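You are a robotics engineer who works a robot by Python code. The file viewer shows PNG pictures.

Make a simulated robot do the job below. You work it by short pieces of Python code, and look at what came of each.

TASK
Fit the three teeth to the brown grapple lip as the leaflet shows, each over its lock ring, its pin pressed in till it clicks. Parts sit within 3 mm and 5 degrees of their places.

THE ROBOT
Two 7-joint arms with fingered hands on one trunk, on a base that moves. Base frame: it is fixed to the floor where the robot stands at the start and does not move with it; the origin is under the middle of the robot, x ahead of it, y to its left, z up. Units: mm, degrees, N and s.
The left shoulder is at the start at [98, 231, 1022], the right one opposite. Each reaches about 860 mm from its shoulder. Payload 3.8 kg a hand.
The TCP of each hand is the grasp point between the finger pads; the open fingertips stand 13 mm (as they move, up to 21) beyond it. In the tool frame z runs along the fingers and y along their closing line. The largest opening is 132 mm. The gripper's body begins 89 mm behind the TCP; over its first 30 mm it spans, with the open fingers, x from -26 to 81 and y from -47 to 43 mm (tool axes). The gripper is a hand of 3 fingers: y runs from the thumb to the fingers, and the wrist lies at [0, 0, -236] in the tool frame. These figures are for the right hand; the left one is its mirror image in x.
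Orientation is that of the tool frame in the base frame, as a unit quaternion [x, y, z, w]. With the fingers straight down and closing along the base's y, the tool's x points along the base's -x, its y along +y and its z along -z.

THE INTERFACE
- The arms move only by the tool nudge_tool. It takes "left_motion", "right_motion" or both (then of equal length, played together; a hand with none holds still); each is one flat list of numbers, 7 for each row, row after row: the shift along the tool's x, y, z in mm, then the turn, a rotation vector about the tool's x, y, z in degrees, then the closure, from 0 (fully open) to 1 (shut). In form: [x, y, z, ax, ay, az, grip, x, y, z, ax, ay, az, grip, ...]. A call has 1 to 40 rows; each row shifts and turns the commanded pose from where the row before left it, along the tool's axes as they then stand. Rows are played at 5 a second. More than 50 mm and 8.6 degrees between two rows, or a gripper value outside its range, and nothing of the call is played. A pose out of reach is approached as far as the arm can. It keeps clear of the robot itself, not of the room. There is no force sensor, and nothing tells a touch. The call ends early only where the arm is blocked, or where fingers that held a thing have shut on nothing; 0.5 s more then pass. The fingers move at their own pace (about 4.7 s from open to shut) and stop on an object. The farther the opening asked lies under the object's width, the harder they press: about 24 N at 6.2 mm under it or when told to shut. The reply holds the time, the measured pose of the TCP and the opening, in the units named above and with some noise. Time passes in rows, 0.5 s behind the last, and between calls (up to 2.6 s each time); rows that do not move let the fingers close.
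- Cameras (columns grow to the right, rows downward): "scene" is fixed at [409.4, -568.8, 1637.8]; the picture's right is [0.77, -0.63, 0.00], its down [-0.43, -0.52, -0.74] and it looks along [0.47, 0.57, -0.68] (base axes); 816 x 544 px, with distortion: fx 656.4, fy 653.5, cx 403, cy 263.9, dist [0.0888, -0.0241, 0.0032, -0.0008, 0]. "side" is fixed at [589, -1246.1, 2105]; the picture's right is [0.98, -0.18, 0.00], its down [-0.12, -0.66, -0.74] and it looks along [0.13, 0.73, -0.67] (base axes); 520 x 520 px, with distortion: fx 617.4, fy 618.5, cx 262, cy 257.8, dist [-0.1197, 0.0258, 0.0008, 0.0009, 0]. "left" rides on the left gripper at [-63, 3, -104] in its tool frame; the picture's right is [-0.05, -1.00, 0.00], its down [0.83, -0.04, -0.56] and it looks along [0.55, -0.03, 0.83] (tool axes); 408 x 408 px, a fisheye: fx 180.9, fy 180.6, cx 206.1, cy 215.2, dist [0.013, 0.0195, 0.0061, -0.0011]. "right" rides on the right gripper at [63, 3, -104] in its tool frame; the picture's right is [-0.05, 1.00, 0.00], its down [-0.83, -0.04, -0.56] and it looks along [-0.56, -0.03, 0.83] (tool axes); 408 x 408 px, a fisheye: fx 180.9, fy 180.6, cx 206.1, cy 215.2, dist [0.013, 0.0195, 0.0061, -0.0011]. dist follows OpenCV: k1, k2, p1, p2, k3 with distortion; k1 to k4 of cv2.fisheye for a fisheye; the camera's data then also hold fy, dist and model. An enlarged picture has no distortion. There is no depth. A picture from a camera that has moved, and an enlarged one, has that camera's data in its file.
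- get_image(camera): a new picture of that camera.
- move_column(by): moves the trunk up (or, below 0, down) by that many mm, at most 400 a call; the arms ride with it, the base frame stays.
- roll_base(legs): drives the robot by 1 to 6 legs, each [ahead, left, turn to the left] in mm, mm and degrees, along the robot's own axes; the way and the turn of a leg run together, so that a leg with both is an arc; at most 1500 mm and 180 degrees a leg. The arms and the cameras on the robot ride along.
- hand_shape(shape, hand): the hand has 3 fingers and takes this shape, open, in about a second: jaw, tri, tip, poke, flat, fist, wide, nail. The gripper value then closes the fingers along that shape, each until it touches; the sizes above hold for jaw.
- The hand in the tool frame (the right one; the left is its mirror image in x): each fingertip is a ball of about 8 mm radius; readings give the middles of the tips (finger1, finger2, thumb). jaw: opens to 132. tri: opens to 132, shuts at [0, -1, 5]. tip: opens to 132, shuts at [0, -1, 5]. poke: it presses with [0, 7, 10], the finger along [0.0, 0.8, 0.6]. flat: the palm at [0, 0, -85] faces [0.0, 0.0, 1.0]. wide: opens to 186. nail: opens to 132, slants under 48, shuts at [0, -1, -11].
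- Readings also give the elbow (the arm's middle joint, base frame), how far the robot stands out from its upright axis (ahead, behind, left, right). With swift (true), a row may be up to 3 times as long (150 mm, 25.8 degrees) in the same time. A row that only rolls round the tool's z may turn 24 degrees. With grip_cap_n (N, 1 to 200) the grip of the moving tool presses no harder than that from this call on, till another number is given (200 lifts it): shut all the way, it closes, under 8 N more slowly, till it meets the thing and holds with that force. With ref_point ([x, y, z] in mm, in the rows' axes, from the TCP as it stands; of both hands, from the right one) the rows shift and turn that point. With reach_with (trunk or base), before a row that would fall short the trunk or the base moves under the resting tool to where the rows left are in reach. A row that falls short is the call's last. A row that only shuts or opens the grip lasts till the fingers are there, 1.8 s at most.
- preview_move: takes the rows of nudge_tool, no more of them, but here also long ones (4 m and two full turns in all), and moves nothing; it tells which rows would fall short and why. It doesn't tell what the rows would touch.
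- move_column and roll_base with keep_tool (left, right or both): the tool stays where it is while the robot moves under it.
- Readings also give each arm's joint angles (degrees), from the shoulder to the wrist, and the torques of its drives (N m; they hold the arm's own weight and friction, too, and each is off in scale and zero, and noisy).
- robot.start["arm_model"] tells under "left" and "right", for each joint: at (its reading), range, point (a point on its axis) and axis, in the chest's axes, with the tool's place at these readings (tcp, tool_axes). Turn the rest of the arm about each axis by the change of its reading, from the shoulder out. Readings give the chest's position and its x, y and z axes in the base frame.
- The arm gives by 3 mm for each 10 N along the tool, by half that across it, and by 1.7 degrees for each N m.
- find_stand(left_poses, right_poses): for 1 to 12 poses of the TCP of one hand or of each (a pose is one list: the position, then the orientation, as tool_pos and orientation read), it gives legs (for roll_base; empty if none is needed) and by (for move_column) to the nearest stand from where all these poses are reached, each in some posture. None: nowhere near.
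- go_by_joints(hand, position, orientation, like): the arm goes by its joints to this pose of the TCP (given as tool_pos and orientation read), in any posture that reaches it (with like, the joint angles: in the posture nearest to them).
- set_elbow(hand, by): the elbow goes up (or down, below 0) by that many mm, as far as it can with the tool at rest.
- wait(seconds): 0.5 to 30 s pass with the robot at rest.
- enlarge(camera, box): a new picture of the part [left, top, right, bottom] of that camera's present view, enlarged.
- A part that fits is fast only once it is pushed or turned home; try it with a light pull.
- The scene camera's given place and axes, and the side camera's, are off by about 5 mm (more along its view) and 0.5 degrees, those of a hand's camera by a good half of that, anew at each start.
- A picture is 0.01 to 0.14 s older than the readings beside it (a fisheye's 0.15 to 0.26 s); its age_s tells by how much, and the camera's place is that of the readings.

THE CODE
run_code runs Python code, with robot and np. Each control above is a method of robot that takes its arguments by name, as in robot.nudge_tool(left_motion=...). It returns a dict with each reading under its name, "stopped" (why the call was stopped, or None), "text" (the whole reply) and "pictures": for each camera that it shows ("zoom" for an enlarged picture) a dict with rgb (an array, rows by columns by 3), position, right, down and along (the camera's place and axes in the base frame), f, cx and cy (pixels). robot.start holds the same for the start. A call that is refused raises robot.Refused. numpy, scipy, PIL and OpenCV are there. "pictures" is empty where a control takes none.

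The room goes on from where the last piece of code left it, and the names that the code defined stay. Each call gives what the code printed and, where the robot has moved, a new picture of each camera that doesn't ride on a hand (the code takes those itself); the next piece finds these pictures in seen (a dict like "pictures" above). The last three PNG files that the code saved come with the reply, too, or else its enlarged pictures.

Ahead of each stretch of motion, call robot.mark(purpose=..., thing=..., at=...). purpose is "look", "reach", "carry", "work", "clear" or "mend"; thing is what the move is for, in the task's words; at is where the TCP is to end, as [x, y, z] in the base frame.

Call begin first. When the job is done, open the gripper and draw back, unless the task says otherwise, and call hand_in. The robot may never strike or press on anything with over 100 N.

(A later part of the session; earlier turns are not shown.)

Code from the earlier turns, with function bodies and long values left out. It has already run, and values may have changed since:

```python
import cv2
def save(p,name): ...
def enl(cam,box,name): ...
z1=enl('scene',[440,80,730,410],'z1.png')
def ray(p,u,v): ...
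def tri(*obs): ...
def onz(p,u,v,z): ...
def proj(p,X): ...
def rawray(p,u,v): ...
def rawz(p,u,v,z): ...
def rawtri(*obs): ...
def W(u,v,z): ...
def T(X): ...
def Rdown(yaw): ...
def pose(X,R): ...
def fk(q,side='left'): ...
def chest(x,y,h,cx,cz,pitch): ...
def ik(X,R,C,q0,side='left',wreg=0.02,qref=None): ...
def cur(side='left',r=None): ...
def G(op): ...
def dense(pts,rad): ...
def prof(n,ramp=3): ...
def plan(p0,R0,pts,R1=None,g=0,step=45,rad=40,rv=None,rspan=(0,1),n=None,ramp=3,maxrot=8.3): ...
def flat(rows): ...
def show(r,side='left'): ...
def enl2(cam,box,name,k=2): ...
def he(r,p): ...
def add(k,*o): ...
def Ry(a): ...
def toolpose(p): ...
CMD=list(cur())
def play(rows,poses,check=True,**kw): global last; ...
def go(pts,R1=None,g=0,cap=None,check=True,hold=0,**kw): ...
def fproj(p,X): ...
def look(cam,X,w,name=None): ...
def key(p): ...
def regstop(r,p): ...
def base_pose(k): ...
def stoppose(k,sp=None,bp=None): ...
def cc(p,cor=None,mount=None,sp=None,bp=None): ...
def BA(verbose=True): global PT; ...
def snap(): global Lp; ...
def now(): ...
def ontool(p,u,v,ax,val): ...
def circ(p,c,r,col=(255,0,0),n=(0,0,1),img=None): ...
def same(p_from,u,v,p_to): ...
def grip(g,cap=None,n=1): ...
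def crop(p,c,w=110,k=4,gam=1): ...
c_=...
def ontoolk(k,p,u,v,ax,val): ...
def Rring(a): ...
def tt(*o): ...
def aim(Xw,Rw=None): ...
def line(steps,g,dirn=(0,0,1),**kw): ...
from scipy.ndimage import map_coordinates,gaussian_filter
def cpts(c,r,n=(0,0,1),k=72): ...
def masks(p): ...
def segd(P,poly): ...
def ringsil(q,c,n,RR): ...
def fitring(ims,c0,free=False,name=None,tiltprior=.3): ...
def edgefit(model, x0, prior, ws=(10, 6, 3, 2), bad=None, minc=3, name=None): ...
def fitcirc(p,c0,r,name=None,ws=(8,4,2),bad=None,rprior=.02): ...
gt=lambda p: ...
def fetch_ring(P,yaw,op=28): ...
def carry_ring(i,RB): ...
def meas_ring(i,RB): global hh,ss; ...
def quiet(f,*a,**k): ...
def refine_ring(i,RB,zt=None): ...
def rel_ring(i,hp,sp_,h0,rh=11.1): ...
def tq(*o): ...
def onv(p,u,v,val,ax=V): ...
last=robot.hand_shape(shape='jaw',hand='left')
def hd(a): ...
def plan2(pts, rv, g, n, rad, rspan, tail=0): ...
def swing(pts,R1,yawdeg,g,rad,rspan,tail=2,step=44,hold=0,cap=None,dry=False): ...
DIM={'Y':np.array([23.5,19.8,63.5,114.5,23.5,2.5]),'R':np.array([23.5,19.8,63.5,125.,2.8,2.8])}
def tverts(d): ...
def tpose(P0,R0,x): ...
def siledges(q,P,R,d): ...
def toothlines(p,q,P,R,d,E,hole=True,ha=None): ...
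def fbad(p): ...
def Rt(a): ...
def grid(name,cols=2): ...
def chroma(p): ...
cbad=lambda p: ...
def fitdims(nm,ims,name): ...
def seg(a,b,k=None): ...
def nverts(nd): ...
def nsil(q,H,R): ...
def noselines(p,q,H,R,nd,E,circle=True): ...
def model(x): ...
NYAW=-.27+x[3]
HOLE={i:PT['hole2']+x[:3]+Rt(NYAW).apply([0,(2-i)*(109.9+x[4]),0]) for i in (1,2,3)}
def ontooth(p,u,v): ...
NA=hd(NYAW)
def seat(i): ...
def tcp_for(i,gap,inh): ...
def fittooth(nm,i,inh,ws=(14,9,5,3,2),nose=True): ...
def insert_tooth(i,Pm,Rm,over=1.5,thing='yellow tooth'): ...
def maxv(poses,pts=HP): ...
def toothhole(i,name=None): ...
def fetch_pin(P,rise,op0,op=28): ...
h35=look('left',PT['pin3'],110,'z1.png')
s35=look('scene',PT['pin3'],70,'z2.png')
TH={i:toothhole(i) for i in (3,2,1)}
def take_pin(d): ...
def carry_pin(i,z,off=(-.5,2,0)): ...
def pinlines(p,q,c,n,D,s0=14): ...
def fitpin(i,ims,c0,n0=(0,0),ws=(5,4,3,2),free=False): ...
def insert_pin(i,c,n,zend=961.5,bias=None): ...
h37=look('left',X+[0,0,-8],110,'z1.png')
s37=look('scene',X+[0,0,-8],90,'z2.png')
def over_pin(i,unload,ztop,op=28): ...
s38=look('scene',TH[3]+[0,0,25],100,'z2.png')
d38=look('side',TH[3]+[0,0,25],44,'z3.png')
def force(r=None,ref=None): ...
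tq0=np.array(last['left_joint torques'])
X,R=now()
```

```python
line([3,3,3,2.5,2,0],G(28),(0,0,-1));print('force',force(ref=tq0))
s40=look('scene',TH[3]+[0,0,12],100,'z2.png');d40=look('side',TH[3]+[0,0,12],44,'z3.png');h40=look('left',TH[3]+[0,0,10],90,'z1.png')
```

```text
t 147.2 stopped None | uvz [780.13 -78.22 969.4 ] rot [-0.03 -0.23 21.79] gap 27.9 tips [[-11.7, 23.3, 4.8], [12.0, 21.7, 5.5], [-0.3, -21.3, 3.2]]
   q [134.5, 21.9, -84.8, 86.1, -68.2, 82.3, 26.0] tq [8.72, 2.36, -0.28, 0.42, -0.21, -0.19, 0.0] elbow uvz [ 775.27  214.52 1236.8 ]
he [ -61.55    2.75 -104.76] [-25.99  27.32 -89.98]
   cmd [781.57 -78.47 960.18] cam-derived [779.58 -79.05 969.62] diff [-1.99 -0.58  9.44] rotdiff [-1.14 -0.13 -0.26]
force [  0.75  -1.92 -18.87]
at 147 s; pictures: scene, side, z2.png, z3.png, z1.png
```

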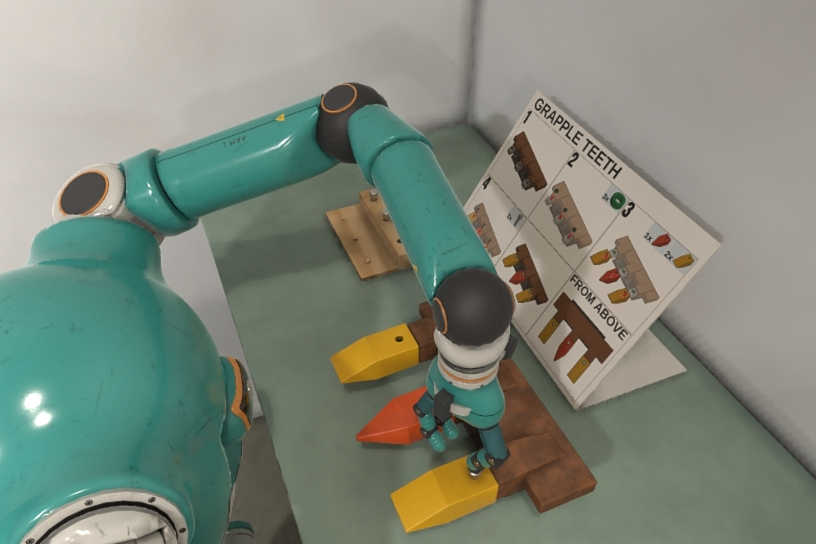

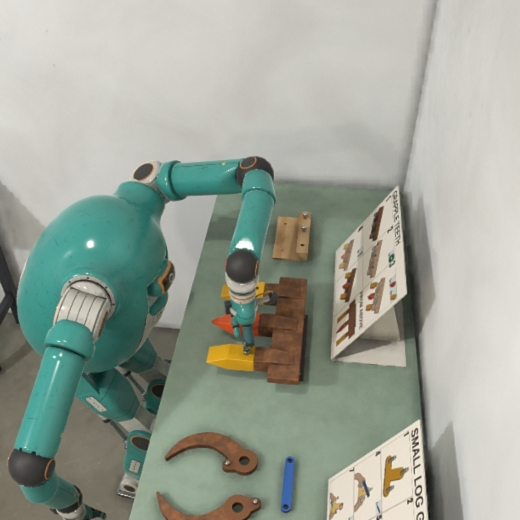

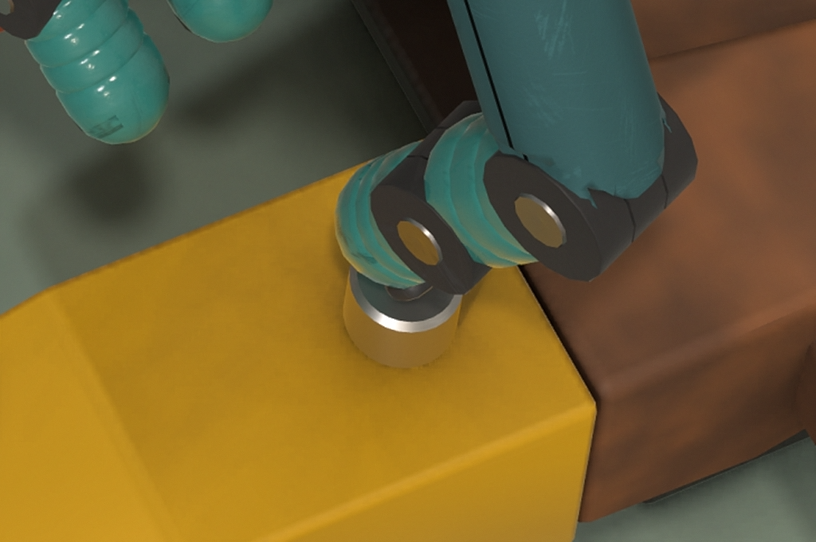

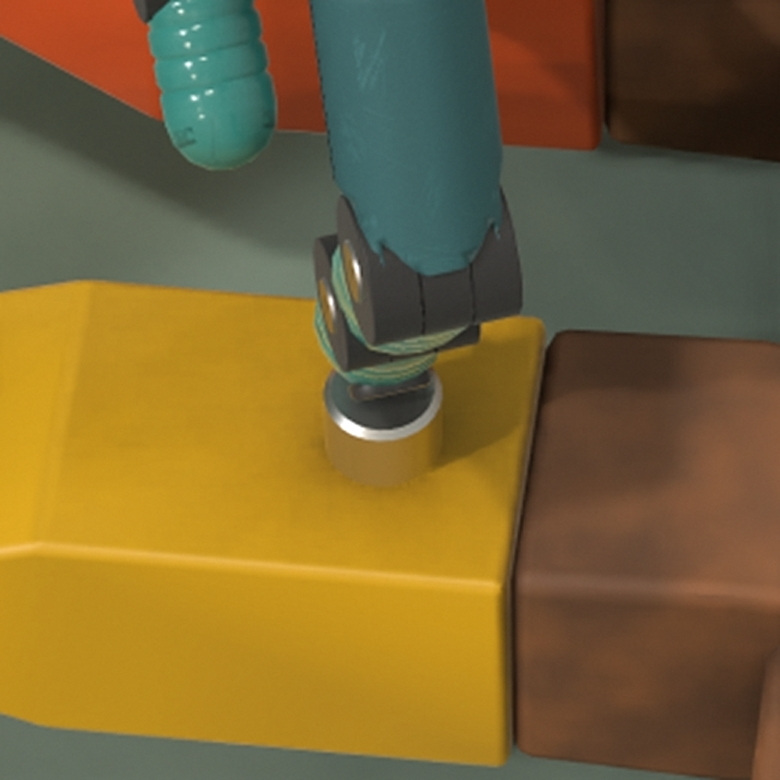

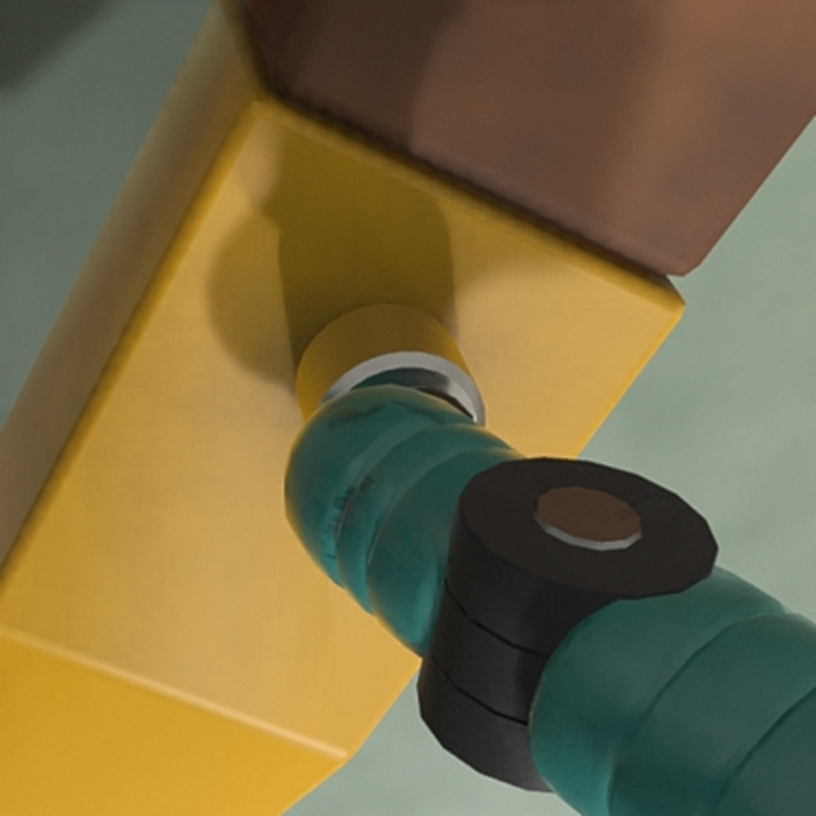

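```python
def pintop(i,z0=957.5,name=None):
    ims=[look('scene',TH[i]+[0,0,12],60),look('side',TH[i]+[0,0,12],30)];qs=[cc(p) for p in ims];c0=np.array([TH[i][0],TH[i][1],z0])
    def model(x):
        out=[]
        for p,q in zip(ims,qs):
            f=(q['position']-c0)*[1,1,0];f/=np.linalg.norm(f);s=np.cross([0,0,1],f);t=np.linspace(-1.5,1.5,30)[:,None];u=np.cos(t)*f+np.sin(t)*s
            out+=[(p,proj(q,c0+x+u*6.95)),(p,proj(q,c0+x-[0,0,1]+u*7.95))]
        return out
    best=None
    ims_g=[gaussian_filter(p['rgb'].astype(float).mean(-1),1) for p in ims]
    for dz in np.arange(-4,16,.25):
        m=model(np.array([0,0,dz]));sc=0
        for k in (0,1):
            a,b=m[2*k][1],m[2*k+1][1];g=lambda P:map_coordinates(ims_g[k],[P[:,1],P[:,0]],order=1).mean()
            sc+=2*g((a+b)/2)-g(a*1.5-b*.5)-g(b*1.5-a*.5)
        if best is None or sc>best[0]: best=(sc,dz)
    c0[2]+=best[1]
    x=quiet(edgefit,model,np.zeros(3),np.array([.1,.03,3]),(3,2,2),name=name);c=c0+x
    print('pin',i,'top z',round(c[2],2),'off',T(c-TH[i])[:2]);return c
pintop(3,name='z1.png')
line([2.5,2.5,0],G(28),(0,0,-1));print('force',force(ref=tq0))
pintop(3,name='z2.png')
```

```text
pin 3 top z 956.33 off [ 0.04 -0.87]
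t 148.1 stopped None | uvz [779.27 -79.2  968.3 ] rot [-0.49 -0.16 21.79] gap 29.2 tips [[-11.7, 23.3, 4.8], [12.0, 21.7, 5.5], [0.5, -20.8, 2.5]]
   q [134.3, 22.2, -84.8, 86.6, -68.6, 81.8, 26.2] tq [5.27, 0.82, -2.75, 1.02, -0.31, -0.11, -0.02] elbow uvz [ 775.48  220.21 1232.4 ]
he [ -63.33    4.16 -104.11] [-25.92  27.37 -90.12]
   cmd [781.57 -78.47 955.18] cam-derived [779.98 -78.27 967.85] diff [-1.59  0.2  12.67] rotdiff [-1.62 -0.18 -0.11]
force [  1.53  -2.35 -27.7 ]
pin 3 top z 956.19 off [ 0.02 -0.74]
at 148 s; pictures: scene, side, z1.png, z2.png
```

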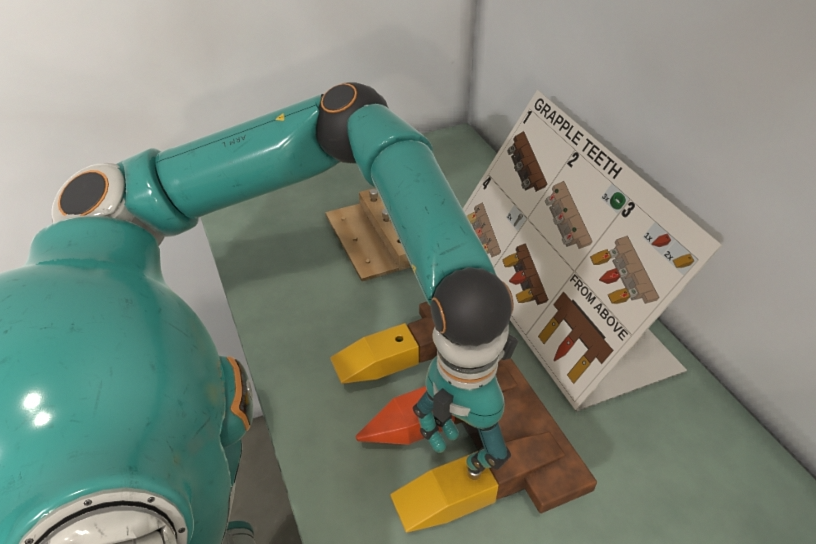

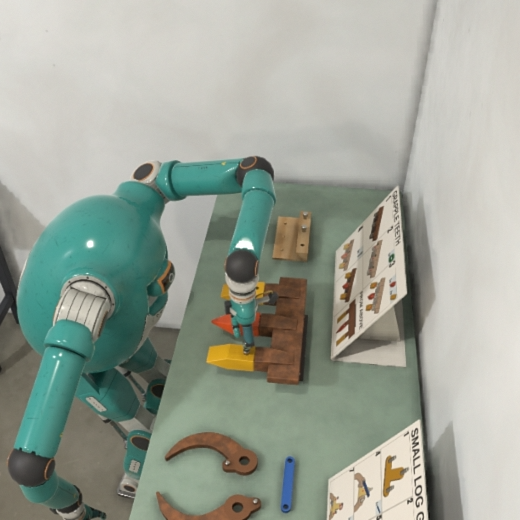

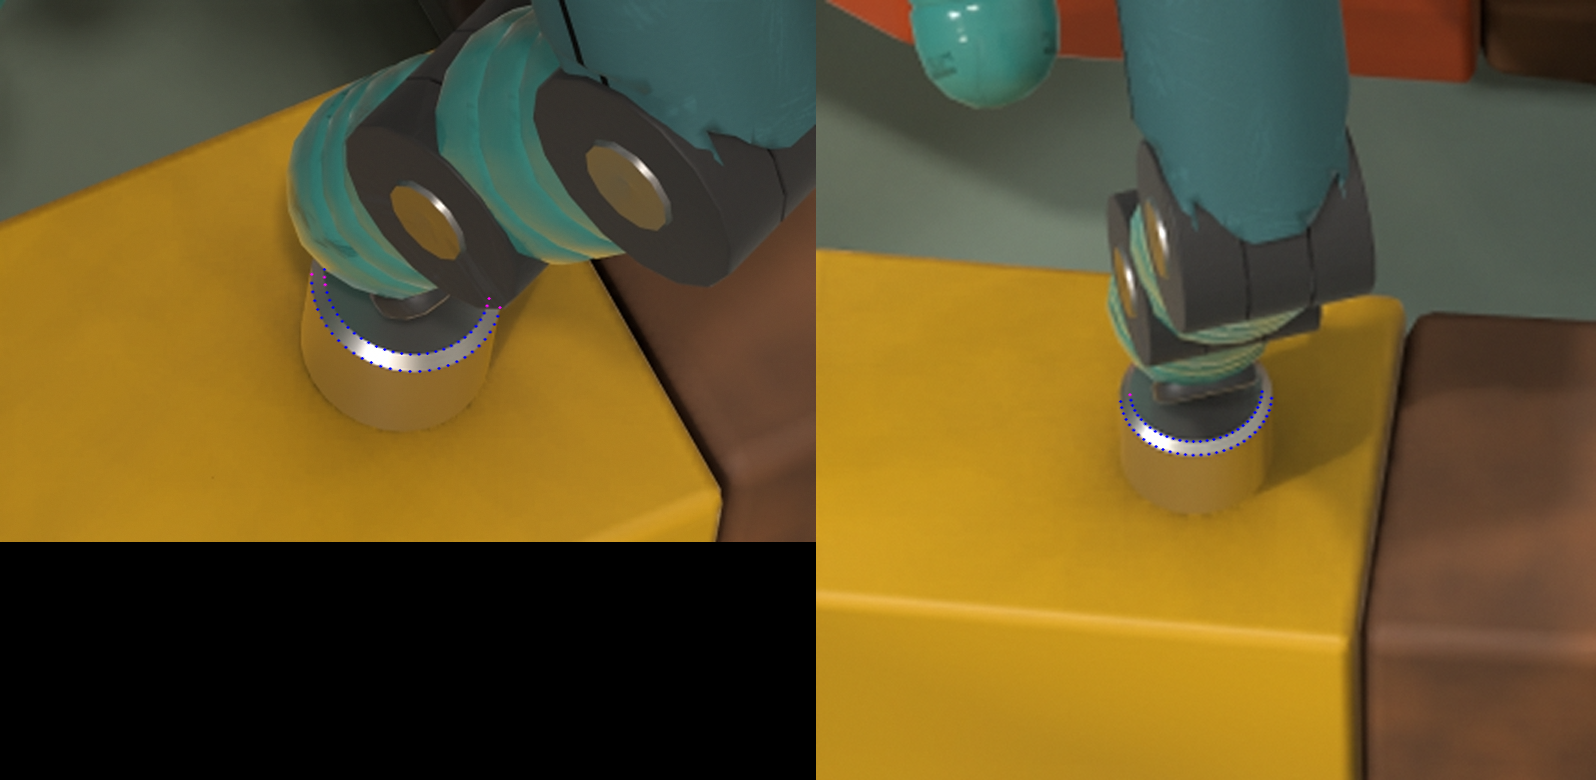

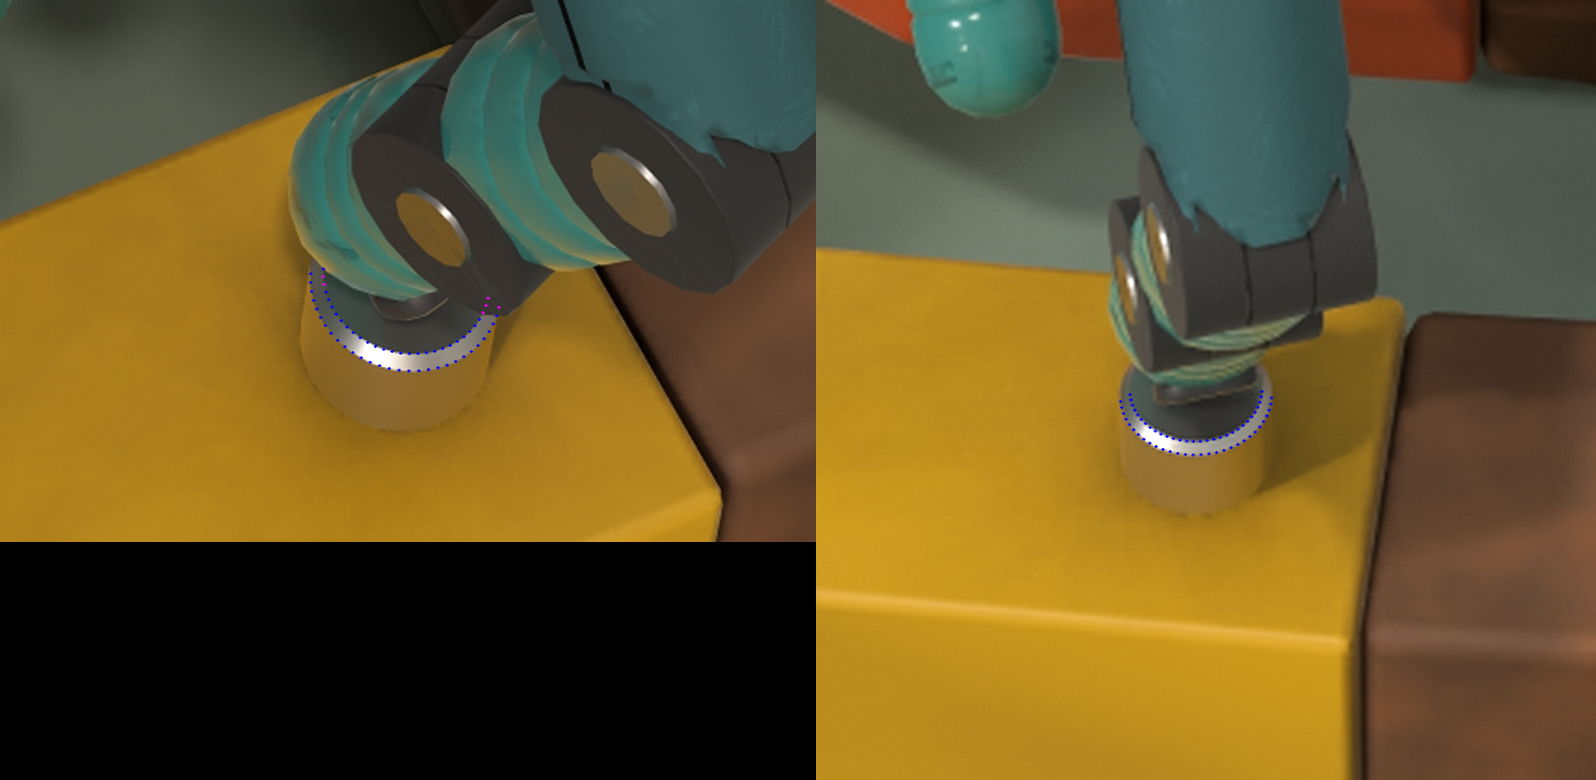

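```python
def around_pin(i,zfree):
    # zfree: commanded-minus-true height in free air
    Xw=TH[i]-Ry(22).apply([-.6,1.8,0])+OFF;Xw[2]=960.3+zfree;p0=CMD[0]
    robot.mark(purpose='reach',thing='pin',at=list(Xw))
    go([[p0[0],p0[1],977+zfree],[Xw[0],Xw[1],977+zfree],Xw],Ry(22),g=G(28),step=12,rad=[5,8],ramp=2,hold=1,rspan=(.35,.8))
OFF=W(1.6,-1.3,0)
around_pin(3,1.0)
h41=look('left',TH[3]+[0,0,6],110,'z1.png');s41=look('scene',TH[3]+[0,0,6],90,'z2.png');d41=look('side',TH[3]+[0,0,6],40,'z3.png')
```

```text
t 149.8 stopped None | uvz [ 789.14 -101.42  959.  ] rot [ 0.31 -0.28 21.9 ] gap 29.2 tips [[-11.7, 23.3, 4.8], [12.0, 21.7, 5.5], [0.0, -22.9, 3.4]]
   q [134.0, 17.2, -85.2, 79.0, -68.7, 83.0, 23.4] tq [15.7, 5.63, 4.87, -1.61, -0.02, -0.11, -0.01] elbow uvz [ 772.35  197.19 1224.5 ]
he [ -61.13    2.61 -106.53] [-25.96  27.39 -89.95]
   cmd [ 789.93 -103.17  961.3 ] cam-derived [ 788.26 -102.67  960.99] diff [-1.67  0.5  -0.31] rotdiff [ 0.31 -0.1  -0.15]
at 150 s; pictures: scene, side, z1.png, z2.png, z3.png
```

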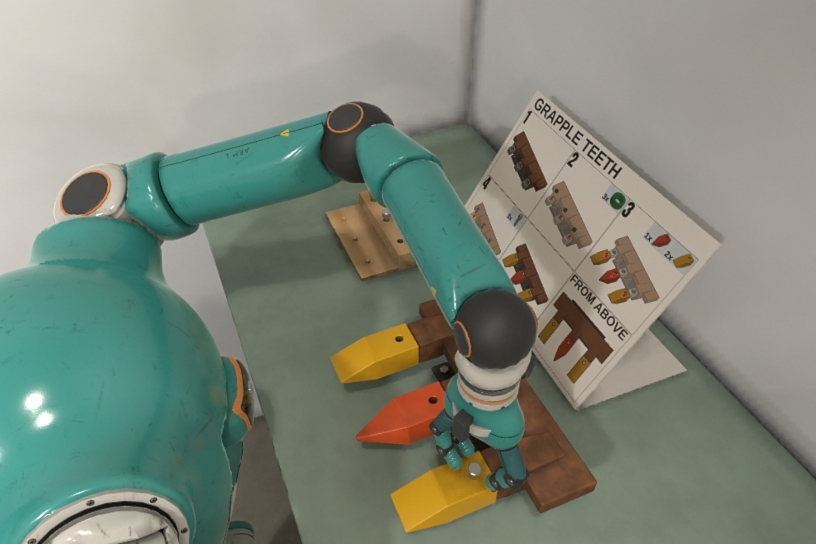

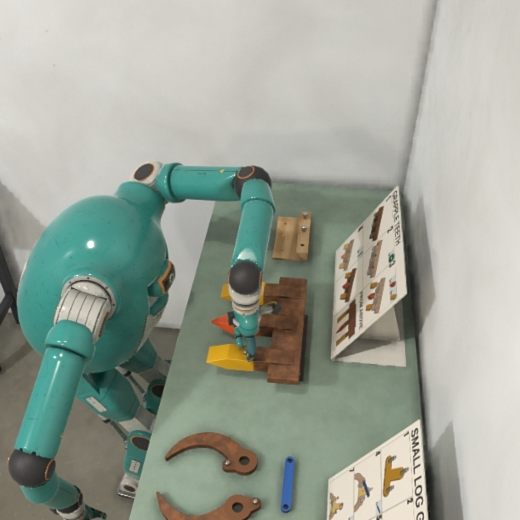

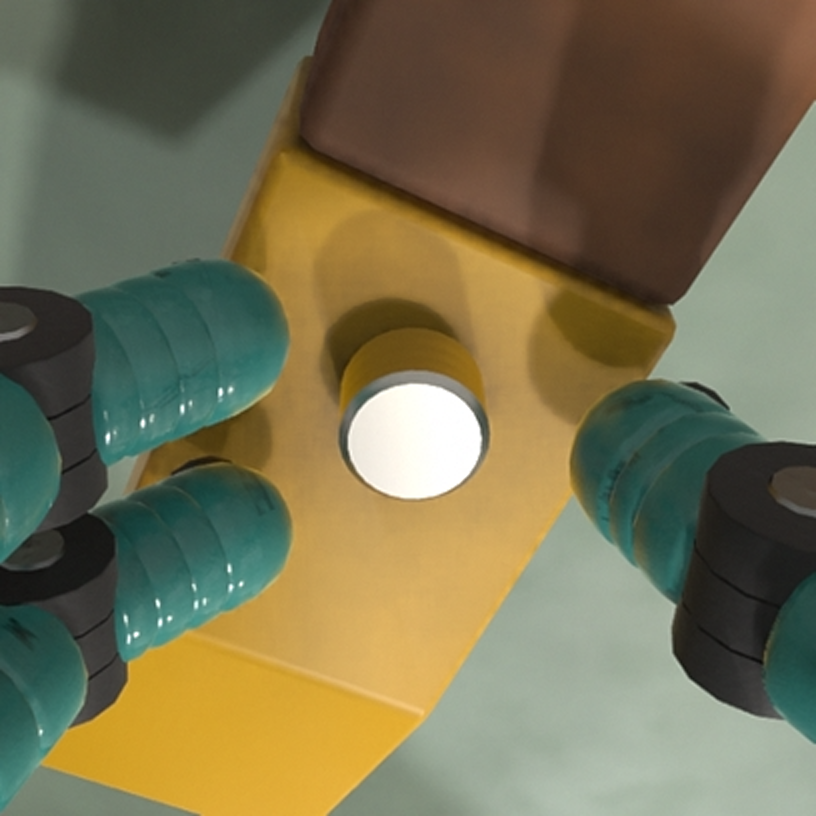

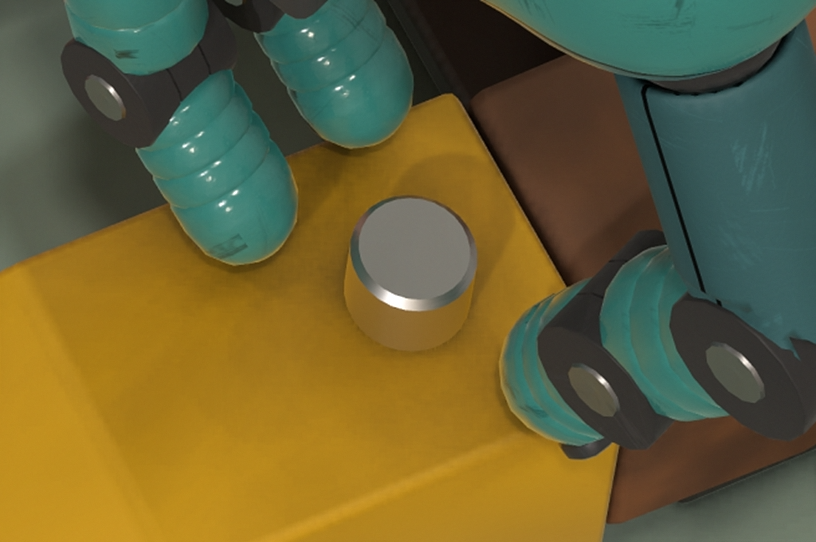

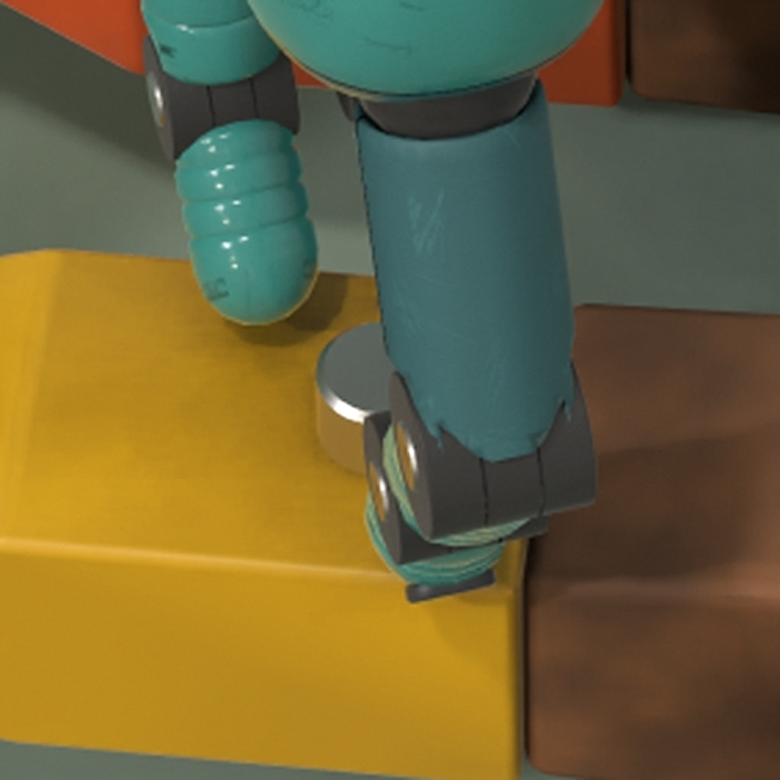

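```python
def pull_test(i,d):
    X,R=now();robot.mark(purpose='work',thing='pin',at=list(X+[0,0,3]));t0=np.array(last['left_joint torques'])
    up=CMD[1].inv().apply([0,0,1.5])
    rows=np.array([[*CMD[1].inv().apply(d),0,0,0,G(28)],[0,0,0,0,0,0,1],[*up,0,0,0,1],[*up,0,0,0,1]])
    play(rows,[(CMD[0]+d+[0,0,3],CMD[1])],False,grip_cap_n=12);print('pull force',force(ref=t0))
    if last['stopped']: CMD[:]=list(now())
pintop(3)
pull_test(3,W(0,0,-.6))
h42=look('left',TH[3]+[0,0,6],110,'z1.png');s42=look('scene',TH[3]+[0,0,6],90,'z2.png')
```

```text
pin 3 top z 956.21 off [-0.1  -0.53]
t 152.1 stopped None | uvz [ 788.87 -101.92  959.5 ] rot [ 0.31 -0.28 21.9 ] gap 6.3 tips [[-11.8, 8.7, 5.4], [11.2, 10.5, 3.6], [-0.6, -10.7, 4.4]]
   q [134.1, 17.2, -85.1, 79.0, -68.7, 83.0, 23.5] tq [17.63, 7.24, 6.15, -1.46, 0.5, 0.31, -0.07] elbow uvz [ 771.87  195.28 1225.2 ]
he [ -61.13    2.61 -106.53] [-25.96  27.4  -89.93]
   cmd [ 789.93 -103.17  963.7 ] cam-derived [ 787.99 -103.16  961.46] diff [-1.94  0.01 -2.24] rotdiff [ 0.3  -0.1  -0.16]
pull force [-1.46  3.06  6.26]
at 152 s; pictures: scene, side, z1.png, z2.png
```

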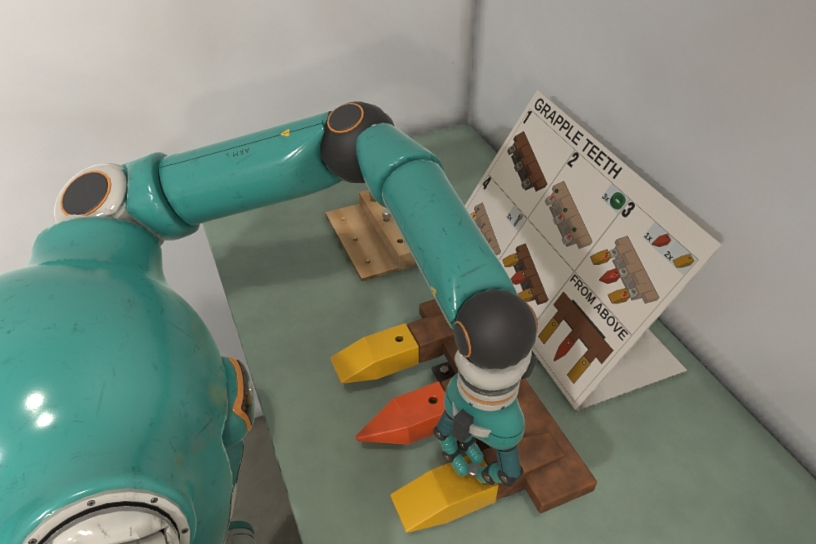

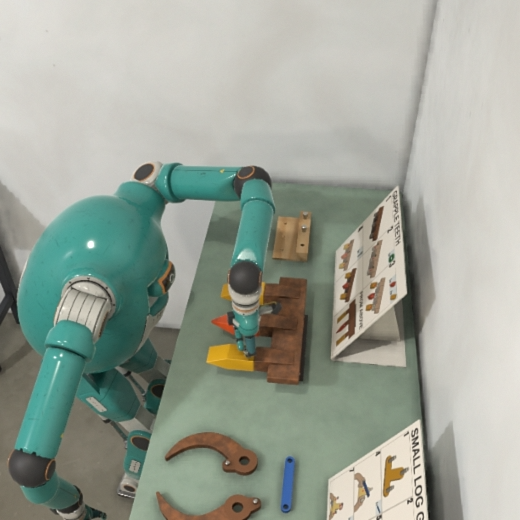

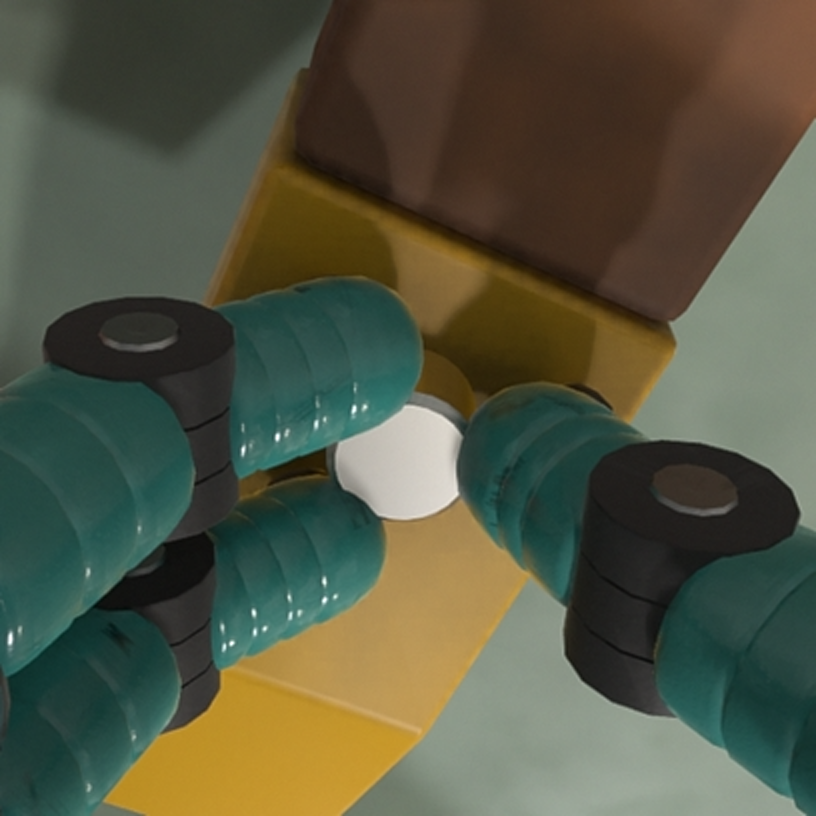

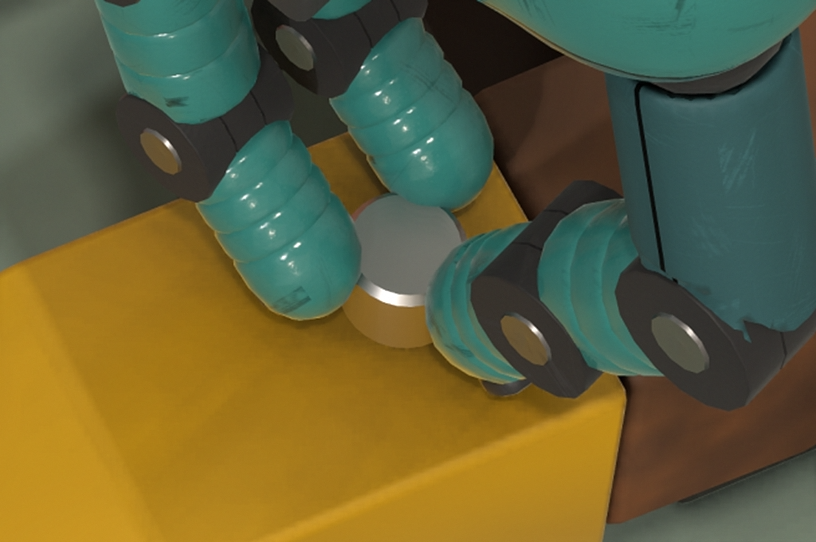

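```python
robot.mark(purpose='clear',thing='pin',at=list(CMD[0]))
grip(G(28))
pintop(3,name='z1.png')
h43=look('left',TH[3]+[0,0,6],110,'z3.png');s43=look('scene',TH[3]+[0,0,6],90,'z2.png')
for p_ in (s41,s42,s43):
    a_,r_=quiet(fitcirc,p_,np.array([TH[3][0],TH[3][1],955.5]),6.95,ws=(5,3,2));print(T(a_-TH[3]))
```

```text
t 153.2 stopped None | uvz [ 788.25 -101.58  961.9 ] rot [ 0.31 -0.28 21.9 ] gap 28.1 tips [[-12.0, 21.1, 4.8], [11.8, 20.9, 5.0], [0.5, -23.0, 3.6]]
   q [134.2, 17.3, -85.0, 79.0, -68.6, 83.2, 23.5] tq [15.29, 5.91, 4.88, -1.68, 0.04, -0.02, -0.05] elbow uvz [ 771.87  195.28 1225.2 ]
he [ -63.61    2.37 -105.72] [-25.91  27.33 -89.78]
   cmd [ 789.93 -103.17  963.7 ] cam-derived [ 789.8  -101.96  962.98] diff [-0.13  1.21 -0.72] rotdiff [ 0.28 -0.16 -0.32]
pin 3 top z 955.28 off [0.29 0.08]
[ 0.18 -0.1  11.38]
[-0.53  0.78 11.38]
[-0.32  0.05 11.38]
at 153 s; pictures: scene, side, z1.png, z3.png, z2.png
```

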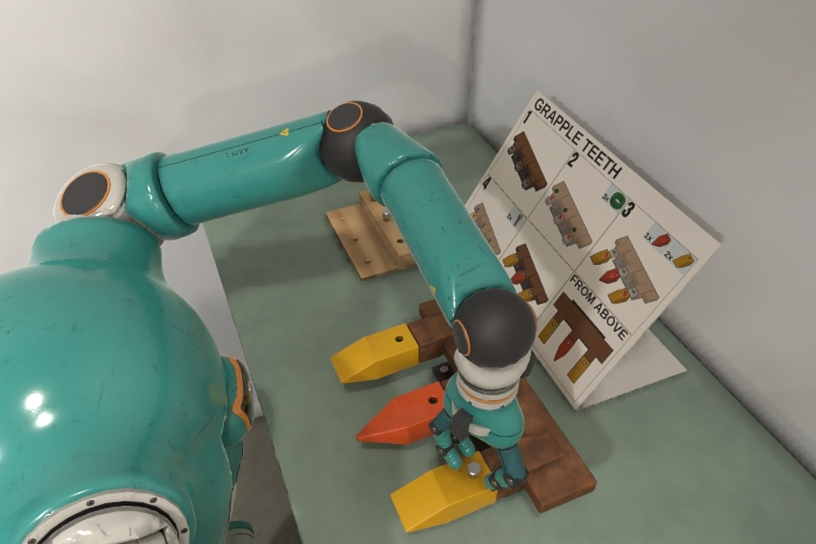

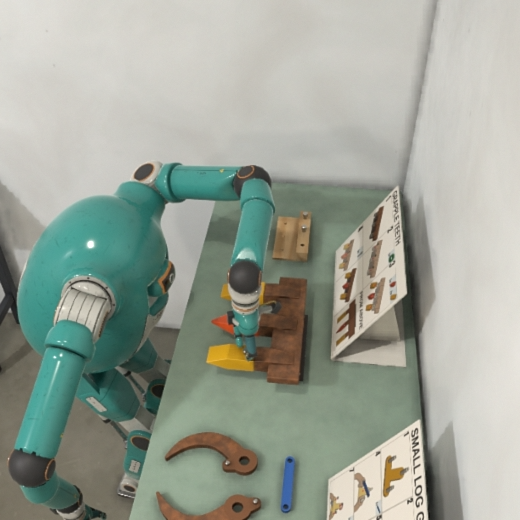

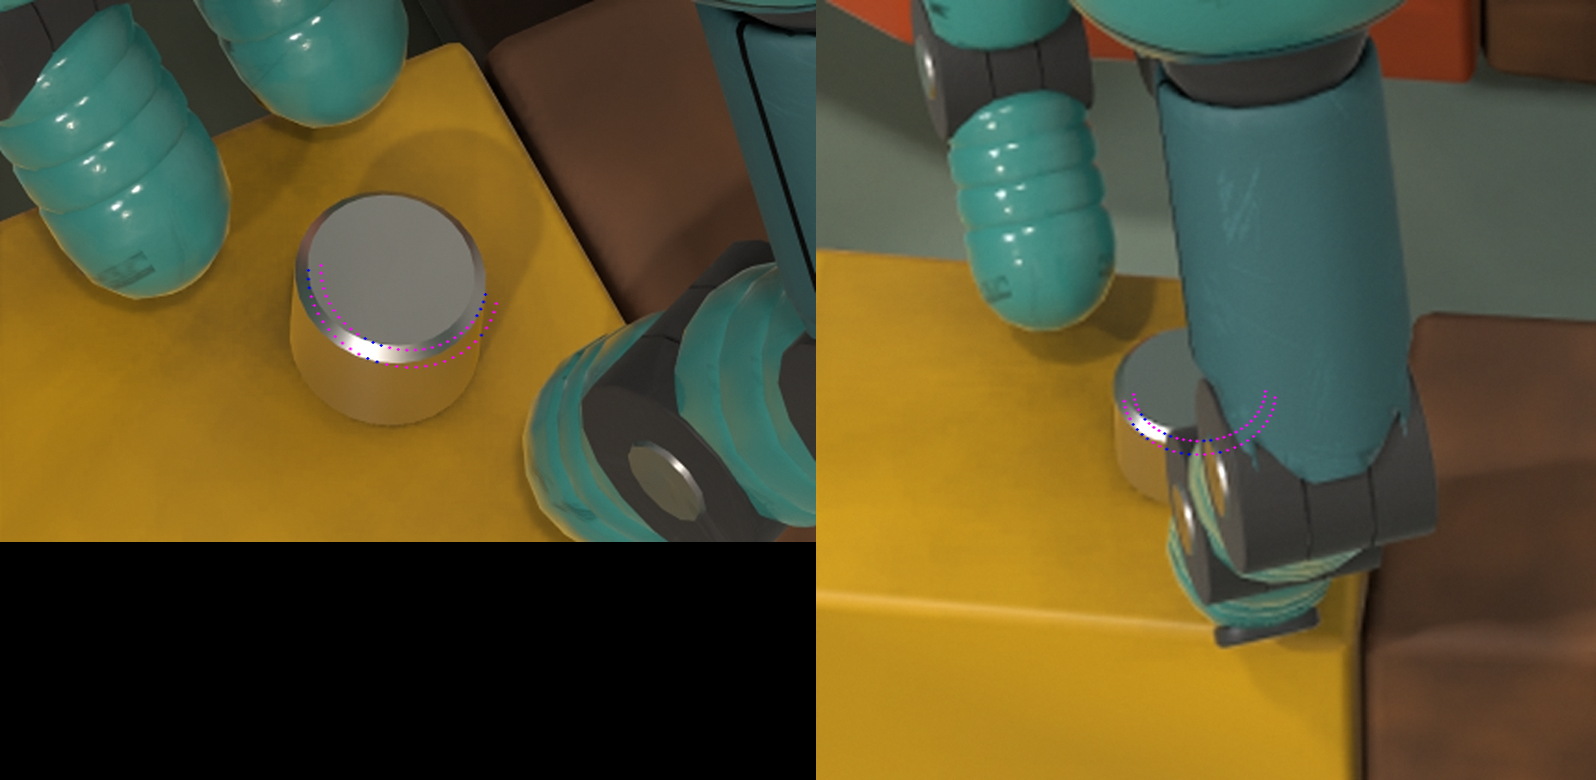

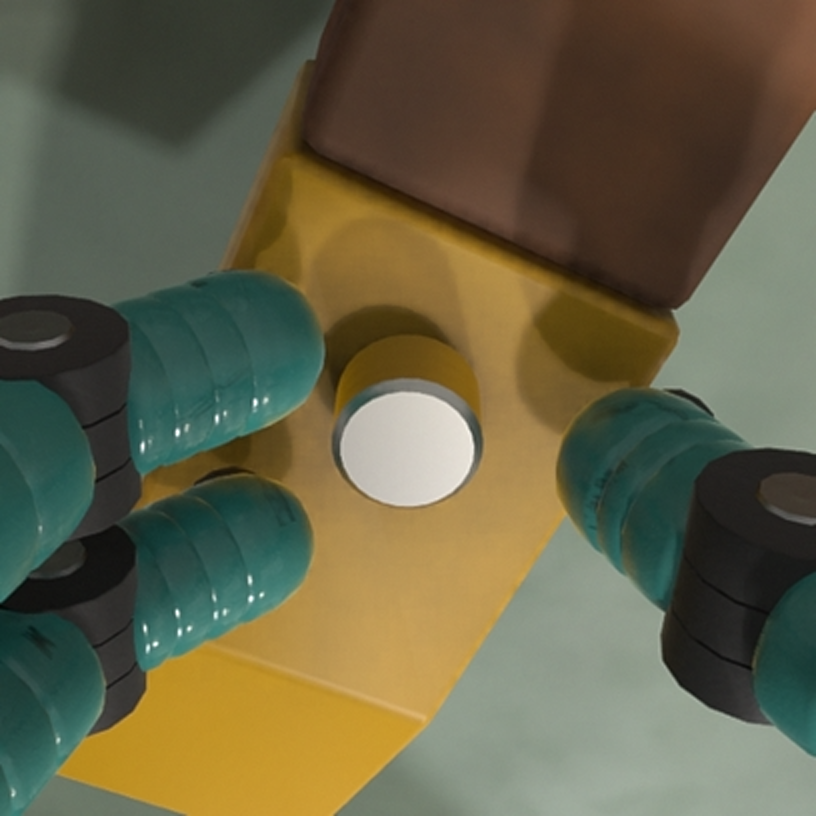

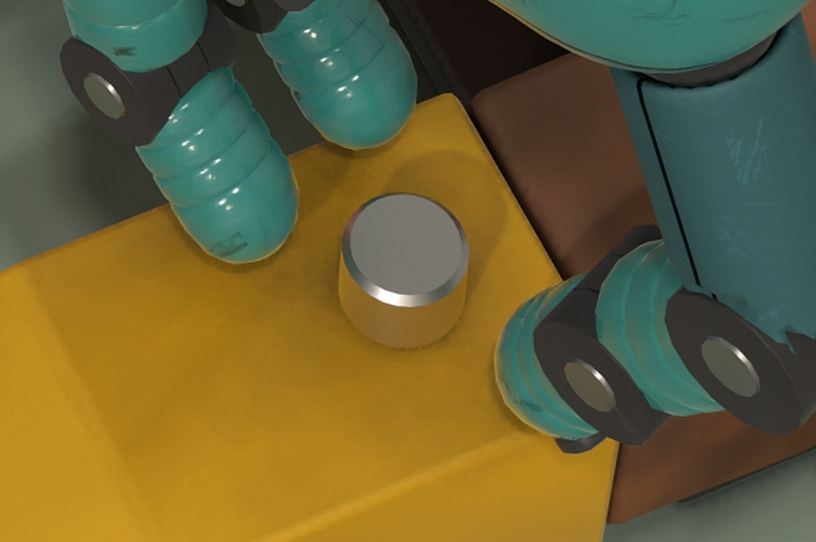

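```python
def arc(q,c,r,n,half=1.3,k=26):
    f=q['position']-c;f-=n*(f@n);f/=np.linalg.norm(f);s=np.cross(n,f);t=np.linspace(-half,half,k)[:,None];return c+r*(np.cos(t)*f+np.sin(t)*s)
Z=np.array([0,0,1.])
# head height from the pictures with the head free
for p_,uv,z in ((s38,(420,270),971.5),(d38,(405,385),971.5),(h35,(402,423),905.1),(s35,(411,266),905.1)):
    q=cc(p_);c0=onz(q,*uv,z)
    x=quiet(edgefit,lambda x:[(p_,proj(q,arc(q,c0+[x[0],x[1],dz],r,Z))) for dz,r in ((0,6.95),(-1,7.95),(-10.3-x[2],7.95))],np.zeros(3),np.array([2,2,2]),(5,3,2),minc=1.5);print('head height',10.3+x[2])
def seatcheck(nm,i,name='z1.png'):
    P0=seat(i)-[0,0,.4];R0=Rt(NYAW+180);d=DIM[nm];c0=np.array([TH[i][0],TH[i][1],955.5])
    ims=[look('left',TH[i]-NA*10,170),look('scene',TH[i]-NA*25,170),look('side',TH[i]-NA*30,70)];qs=[cc(p) for p in ims];ch=[chroma(p) for p in ims]
    Es=[[e for e in siledges(q,P0,R0,d) if max(e)>3] for q in qs]
    def mk(x,k):
        q=dict(qs[k])
        if k==0: q['position']=q['position']+x[6:9]
        return q
    def m1(x):
        P,R_=tpose(P0,R0,x);return sum([toothlines(ch[k],mk(x,k),P,R_,d,Es[k],False) for k in range(3)],[])
    def m2(x):
        out=[];n=np.array([x[12],x[13],1]);c=c0+x[9:12]
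        for k in range(3):
            q=mk(x,k);out+=[(ims[k],proj(q,cpts(c,6.95,n,60))),(ims[k],proj(q,arc(q,c-n*10,7.95,n)))]
        return out
    bad=lambda p:fbad(p.get('orig',p)) if p['cam']=='side' else masks(p.get('orig',p))[1]
    x0=np.zeros(14)
    # start from the bright top face in the hand and scene pictures
    cs=[]
    for k in (0,1):
        im=ims[k]['rgb'].astype(float);g=((im.max(-1)-im.min(-1)<.2*im.max(-1))&(im.max(-1)>90)).astype(np.uint8);g=cv2.morphologyEx(g,cv2.MORPH_OPEN,np.ones((15,15)))
        n_,lab,st,ce=cv2.connectedComponentsWithStats(g);j=np.argmin(np.linalg.norm(ce[1:]-proj(qs[k],c0),axis=1))+1;cs.append(onz(qs[k],*ce[j],955.3))
    x0[9:11]=(cs[1]-c0)[:2];x0[6:9]=cs[1]-cs[0]
    x=edgefit(lambda x:m1(x)+m2(x),x0,np.r_[.5,.5,.3,1,1,1,2,2,2,2,2,2,.02,.02],(6,4,3,2),bad,minc=2,name=name);grid(name)
    P,R_=tpose(P0,R0,x);c=c0+x[9:12];l=R_.inv().apply(c-P)
    print('tooth',i,'off',Rt(NYAW).inv().apply(P-seat(i)),'rot',T(x[3:6]),'| pin top',T(c-HOLE[i]),'z',round(c[2],2),'in tooth',l,'gap',round(l[2]-19.8-10,2),'tilt',np.degrees(x[12:14]),'cam',T(x[6:9]))
seatcheck('Y',3)
```

```text
head height 9.058917572579746
head height 10.883697887026427
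head height 11.47368160277495
head height 11.141826164938356
edgefit n 469 med 0.43
tooth 3 off [0.5  0.04 0.33] rot [-0.63 -0.6   0.16] | pin top [-1.49 -0.09 19.09] z 956.71 in tooth [21.12  0.41 31.03] gap 1.23 tilt [-3.23  0.93] cam [-2.73 -0.81 -1.27]
at 153 s; pictures: z1.png
```

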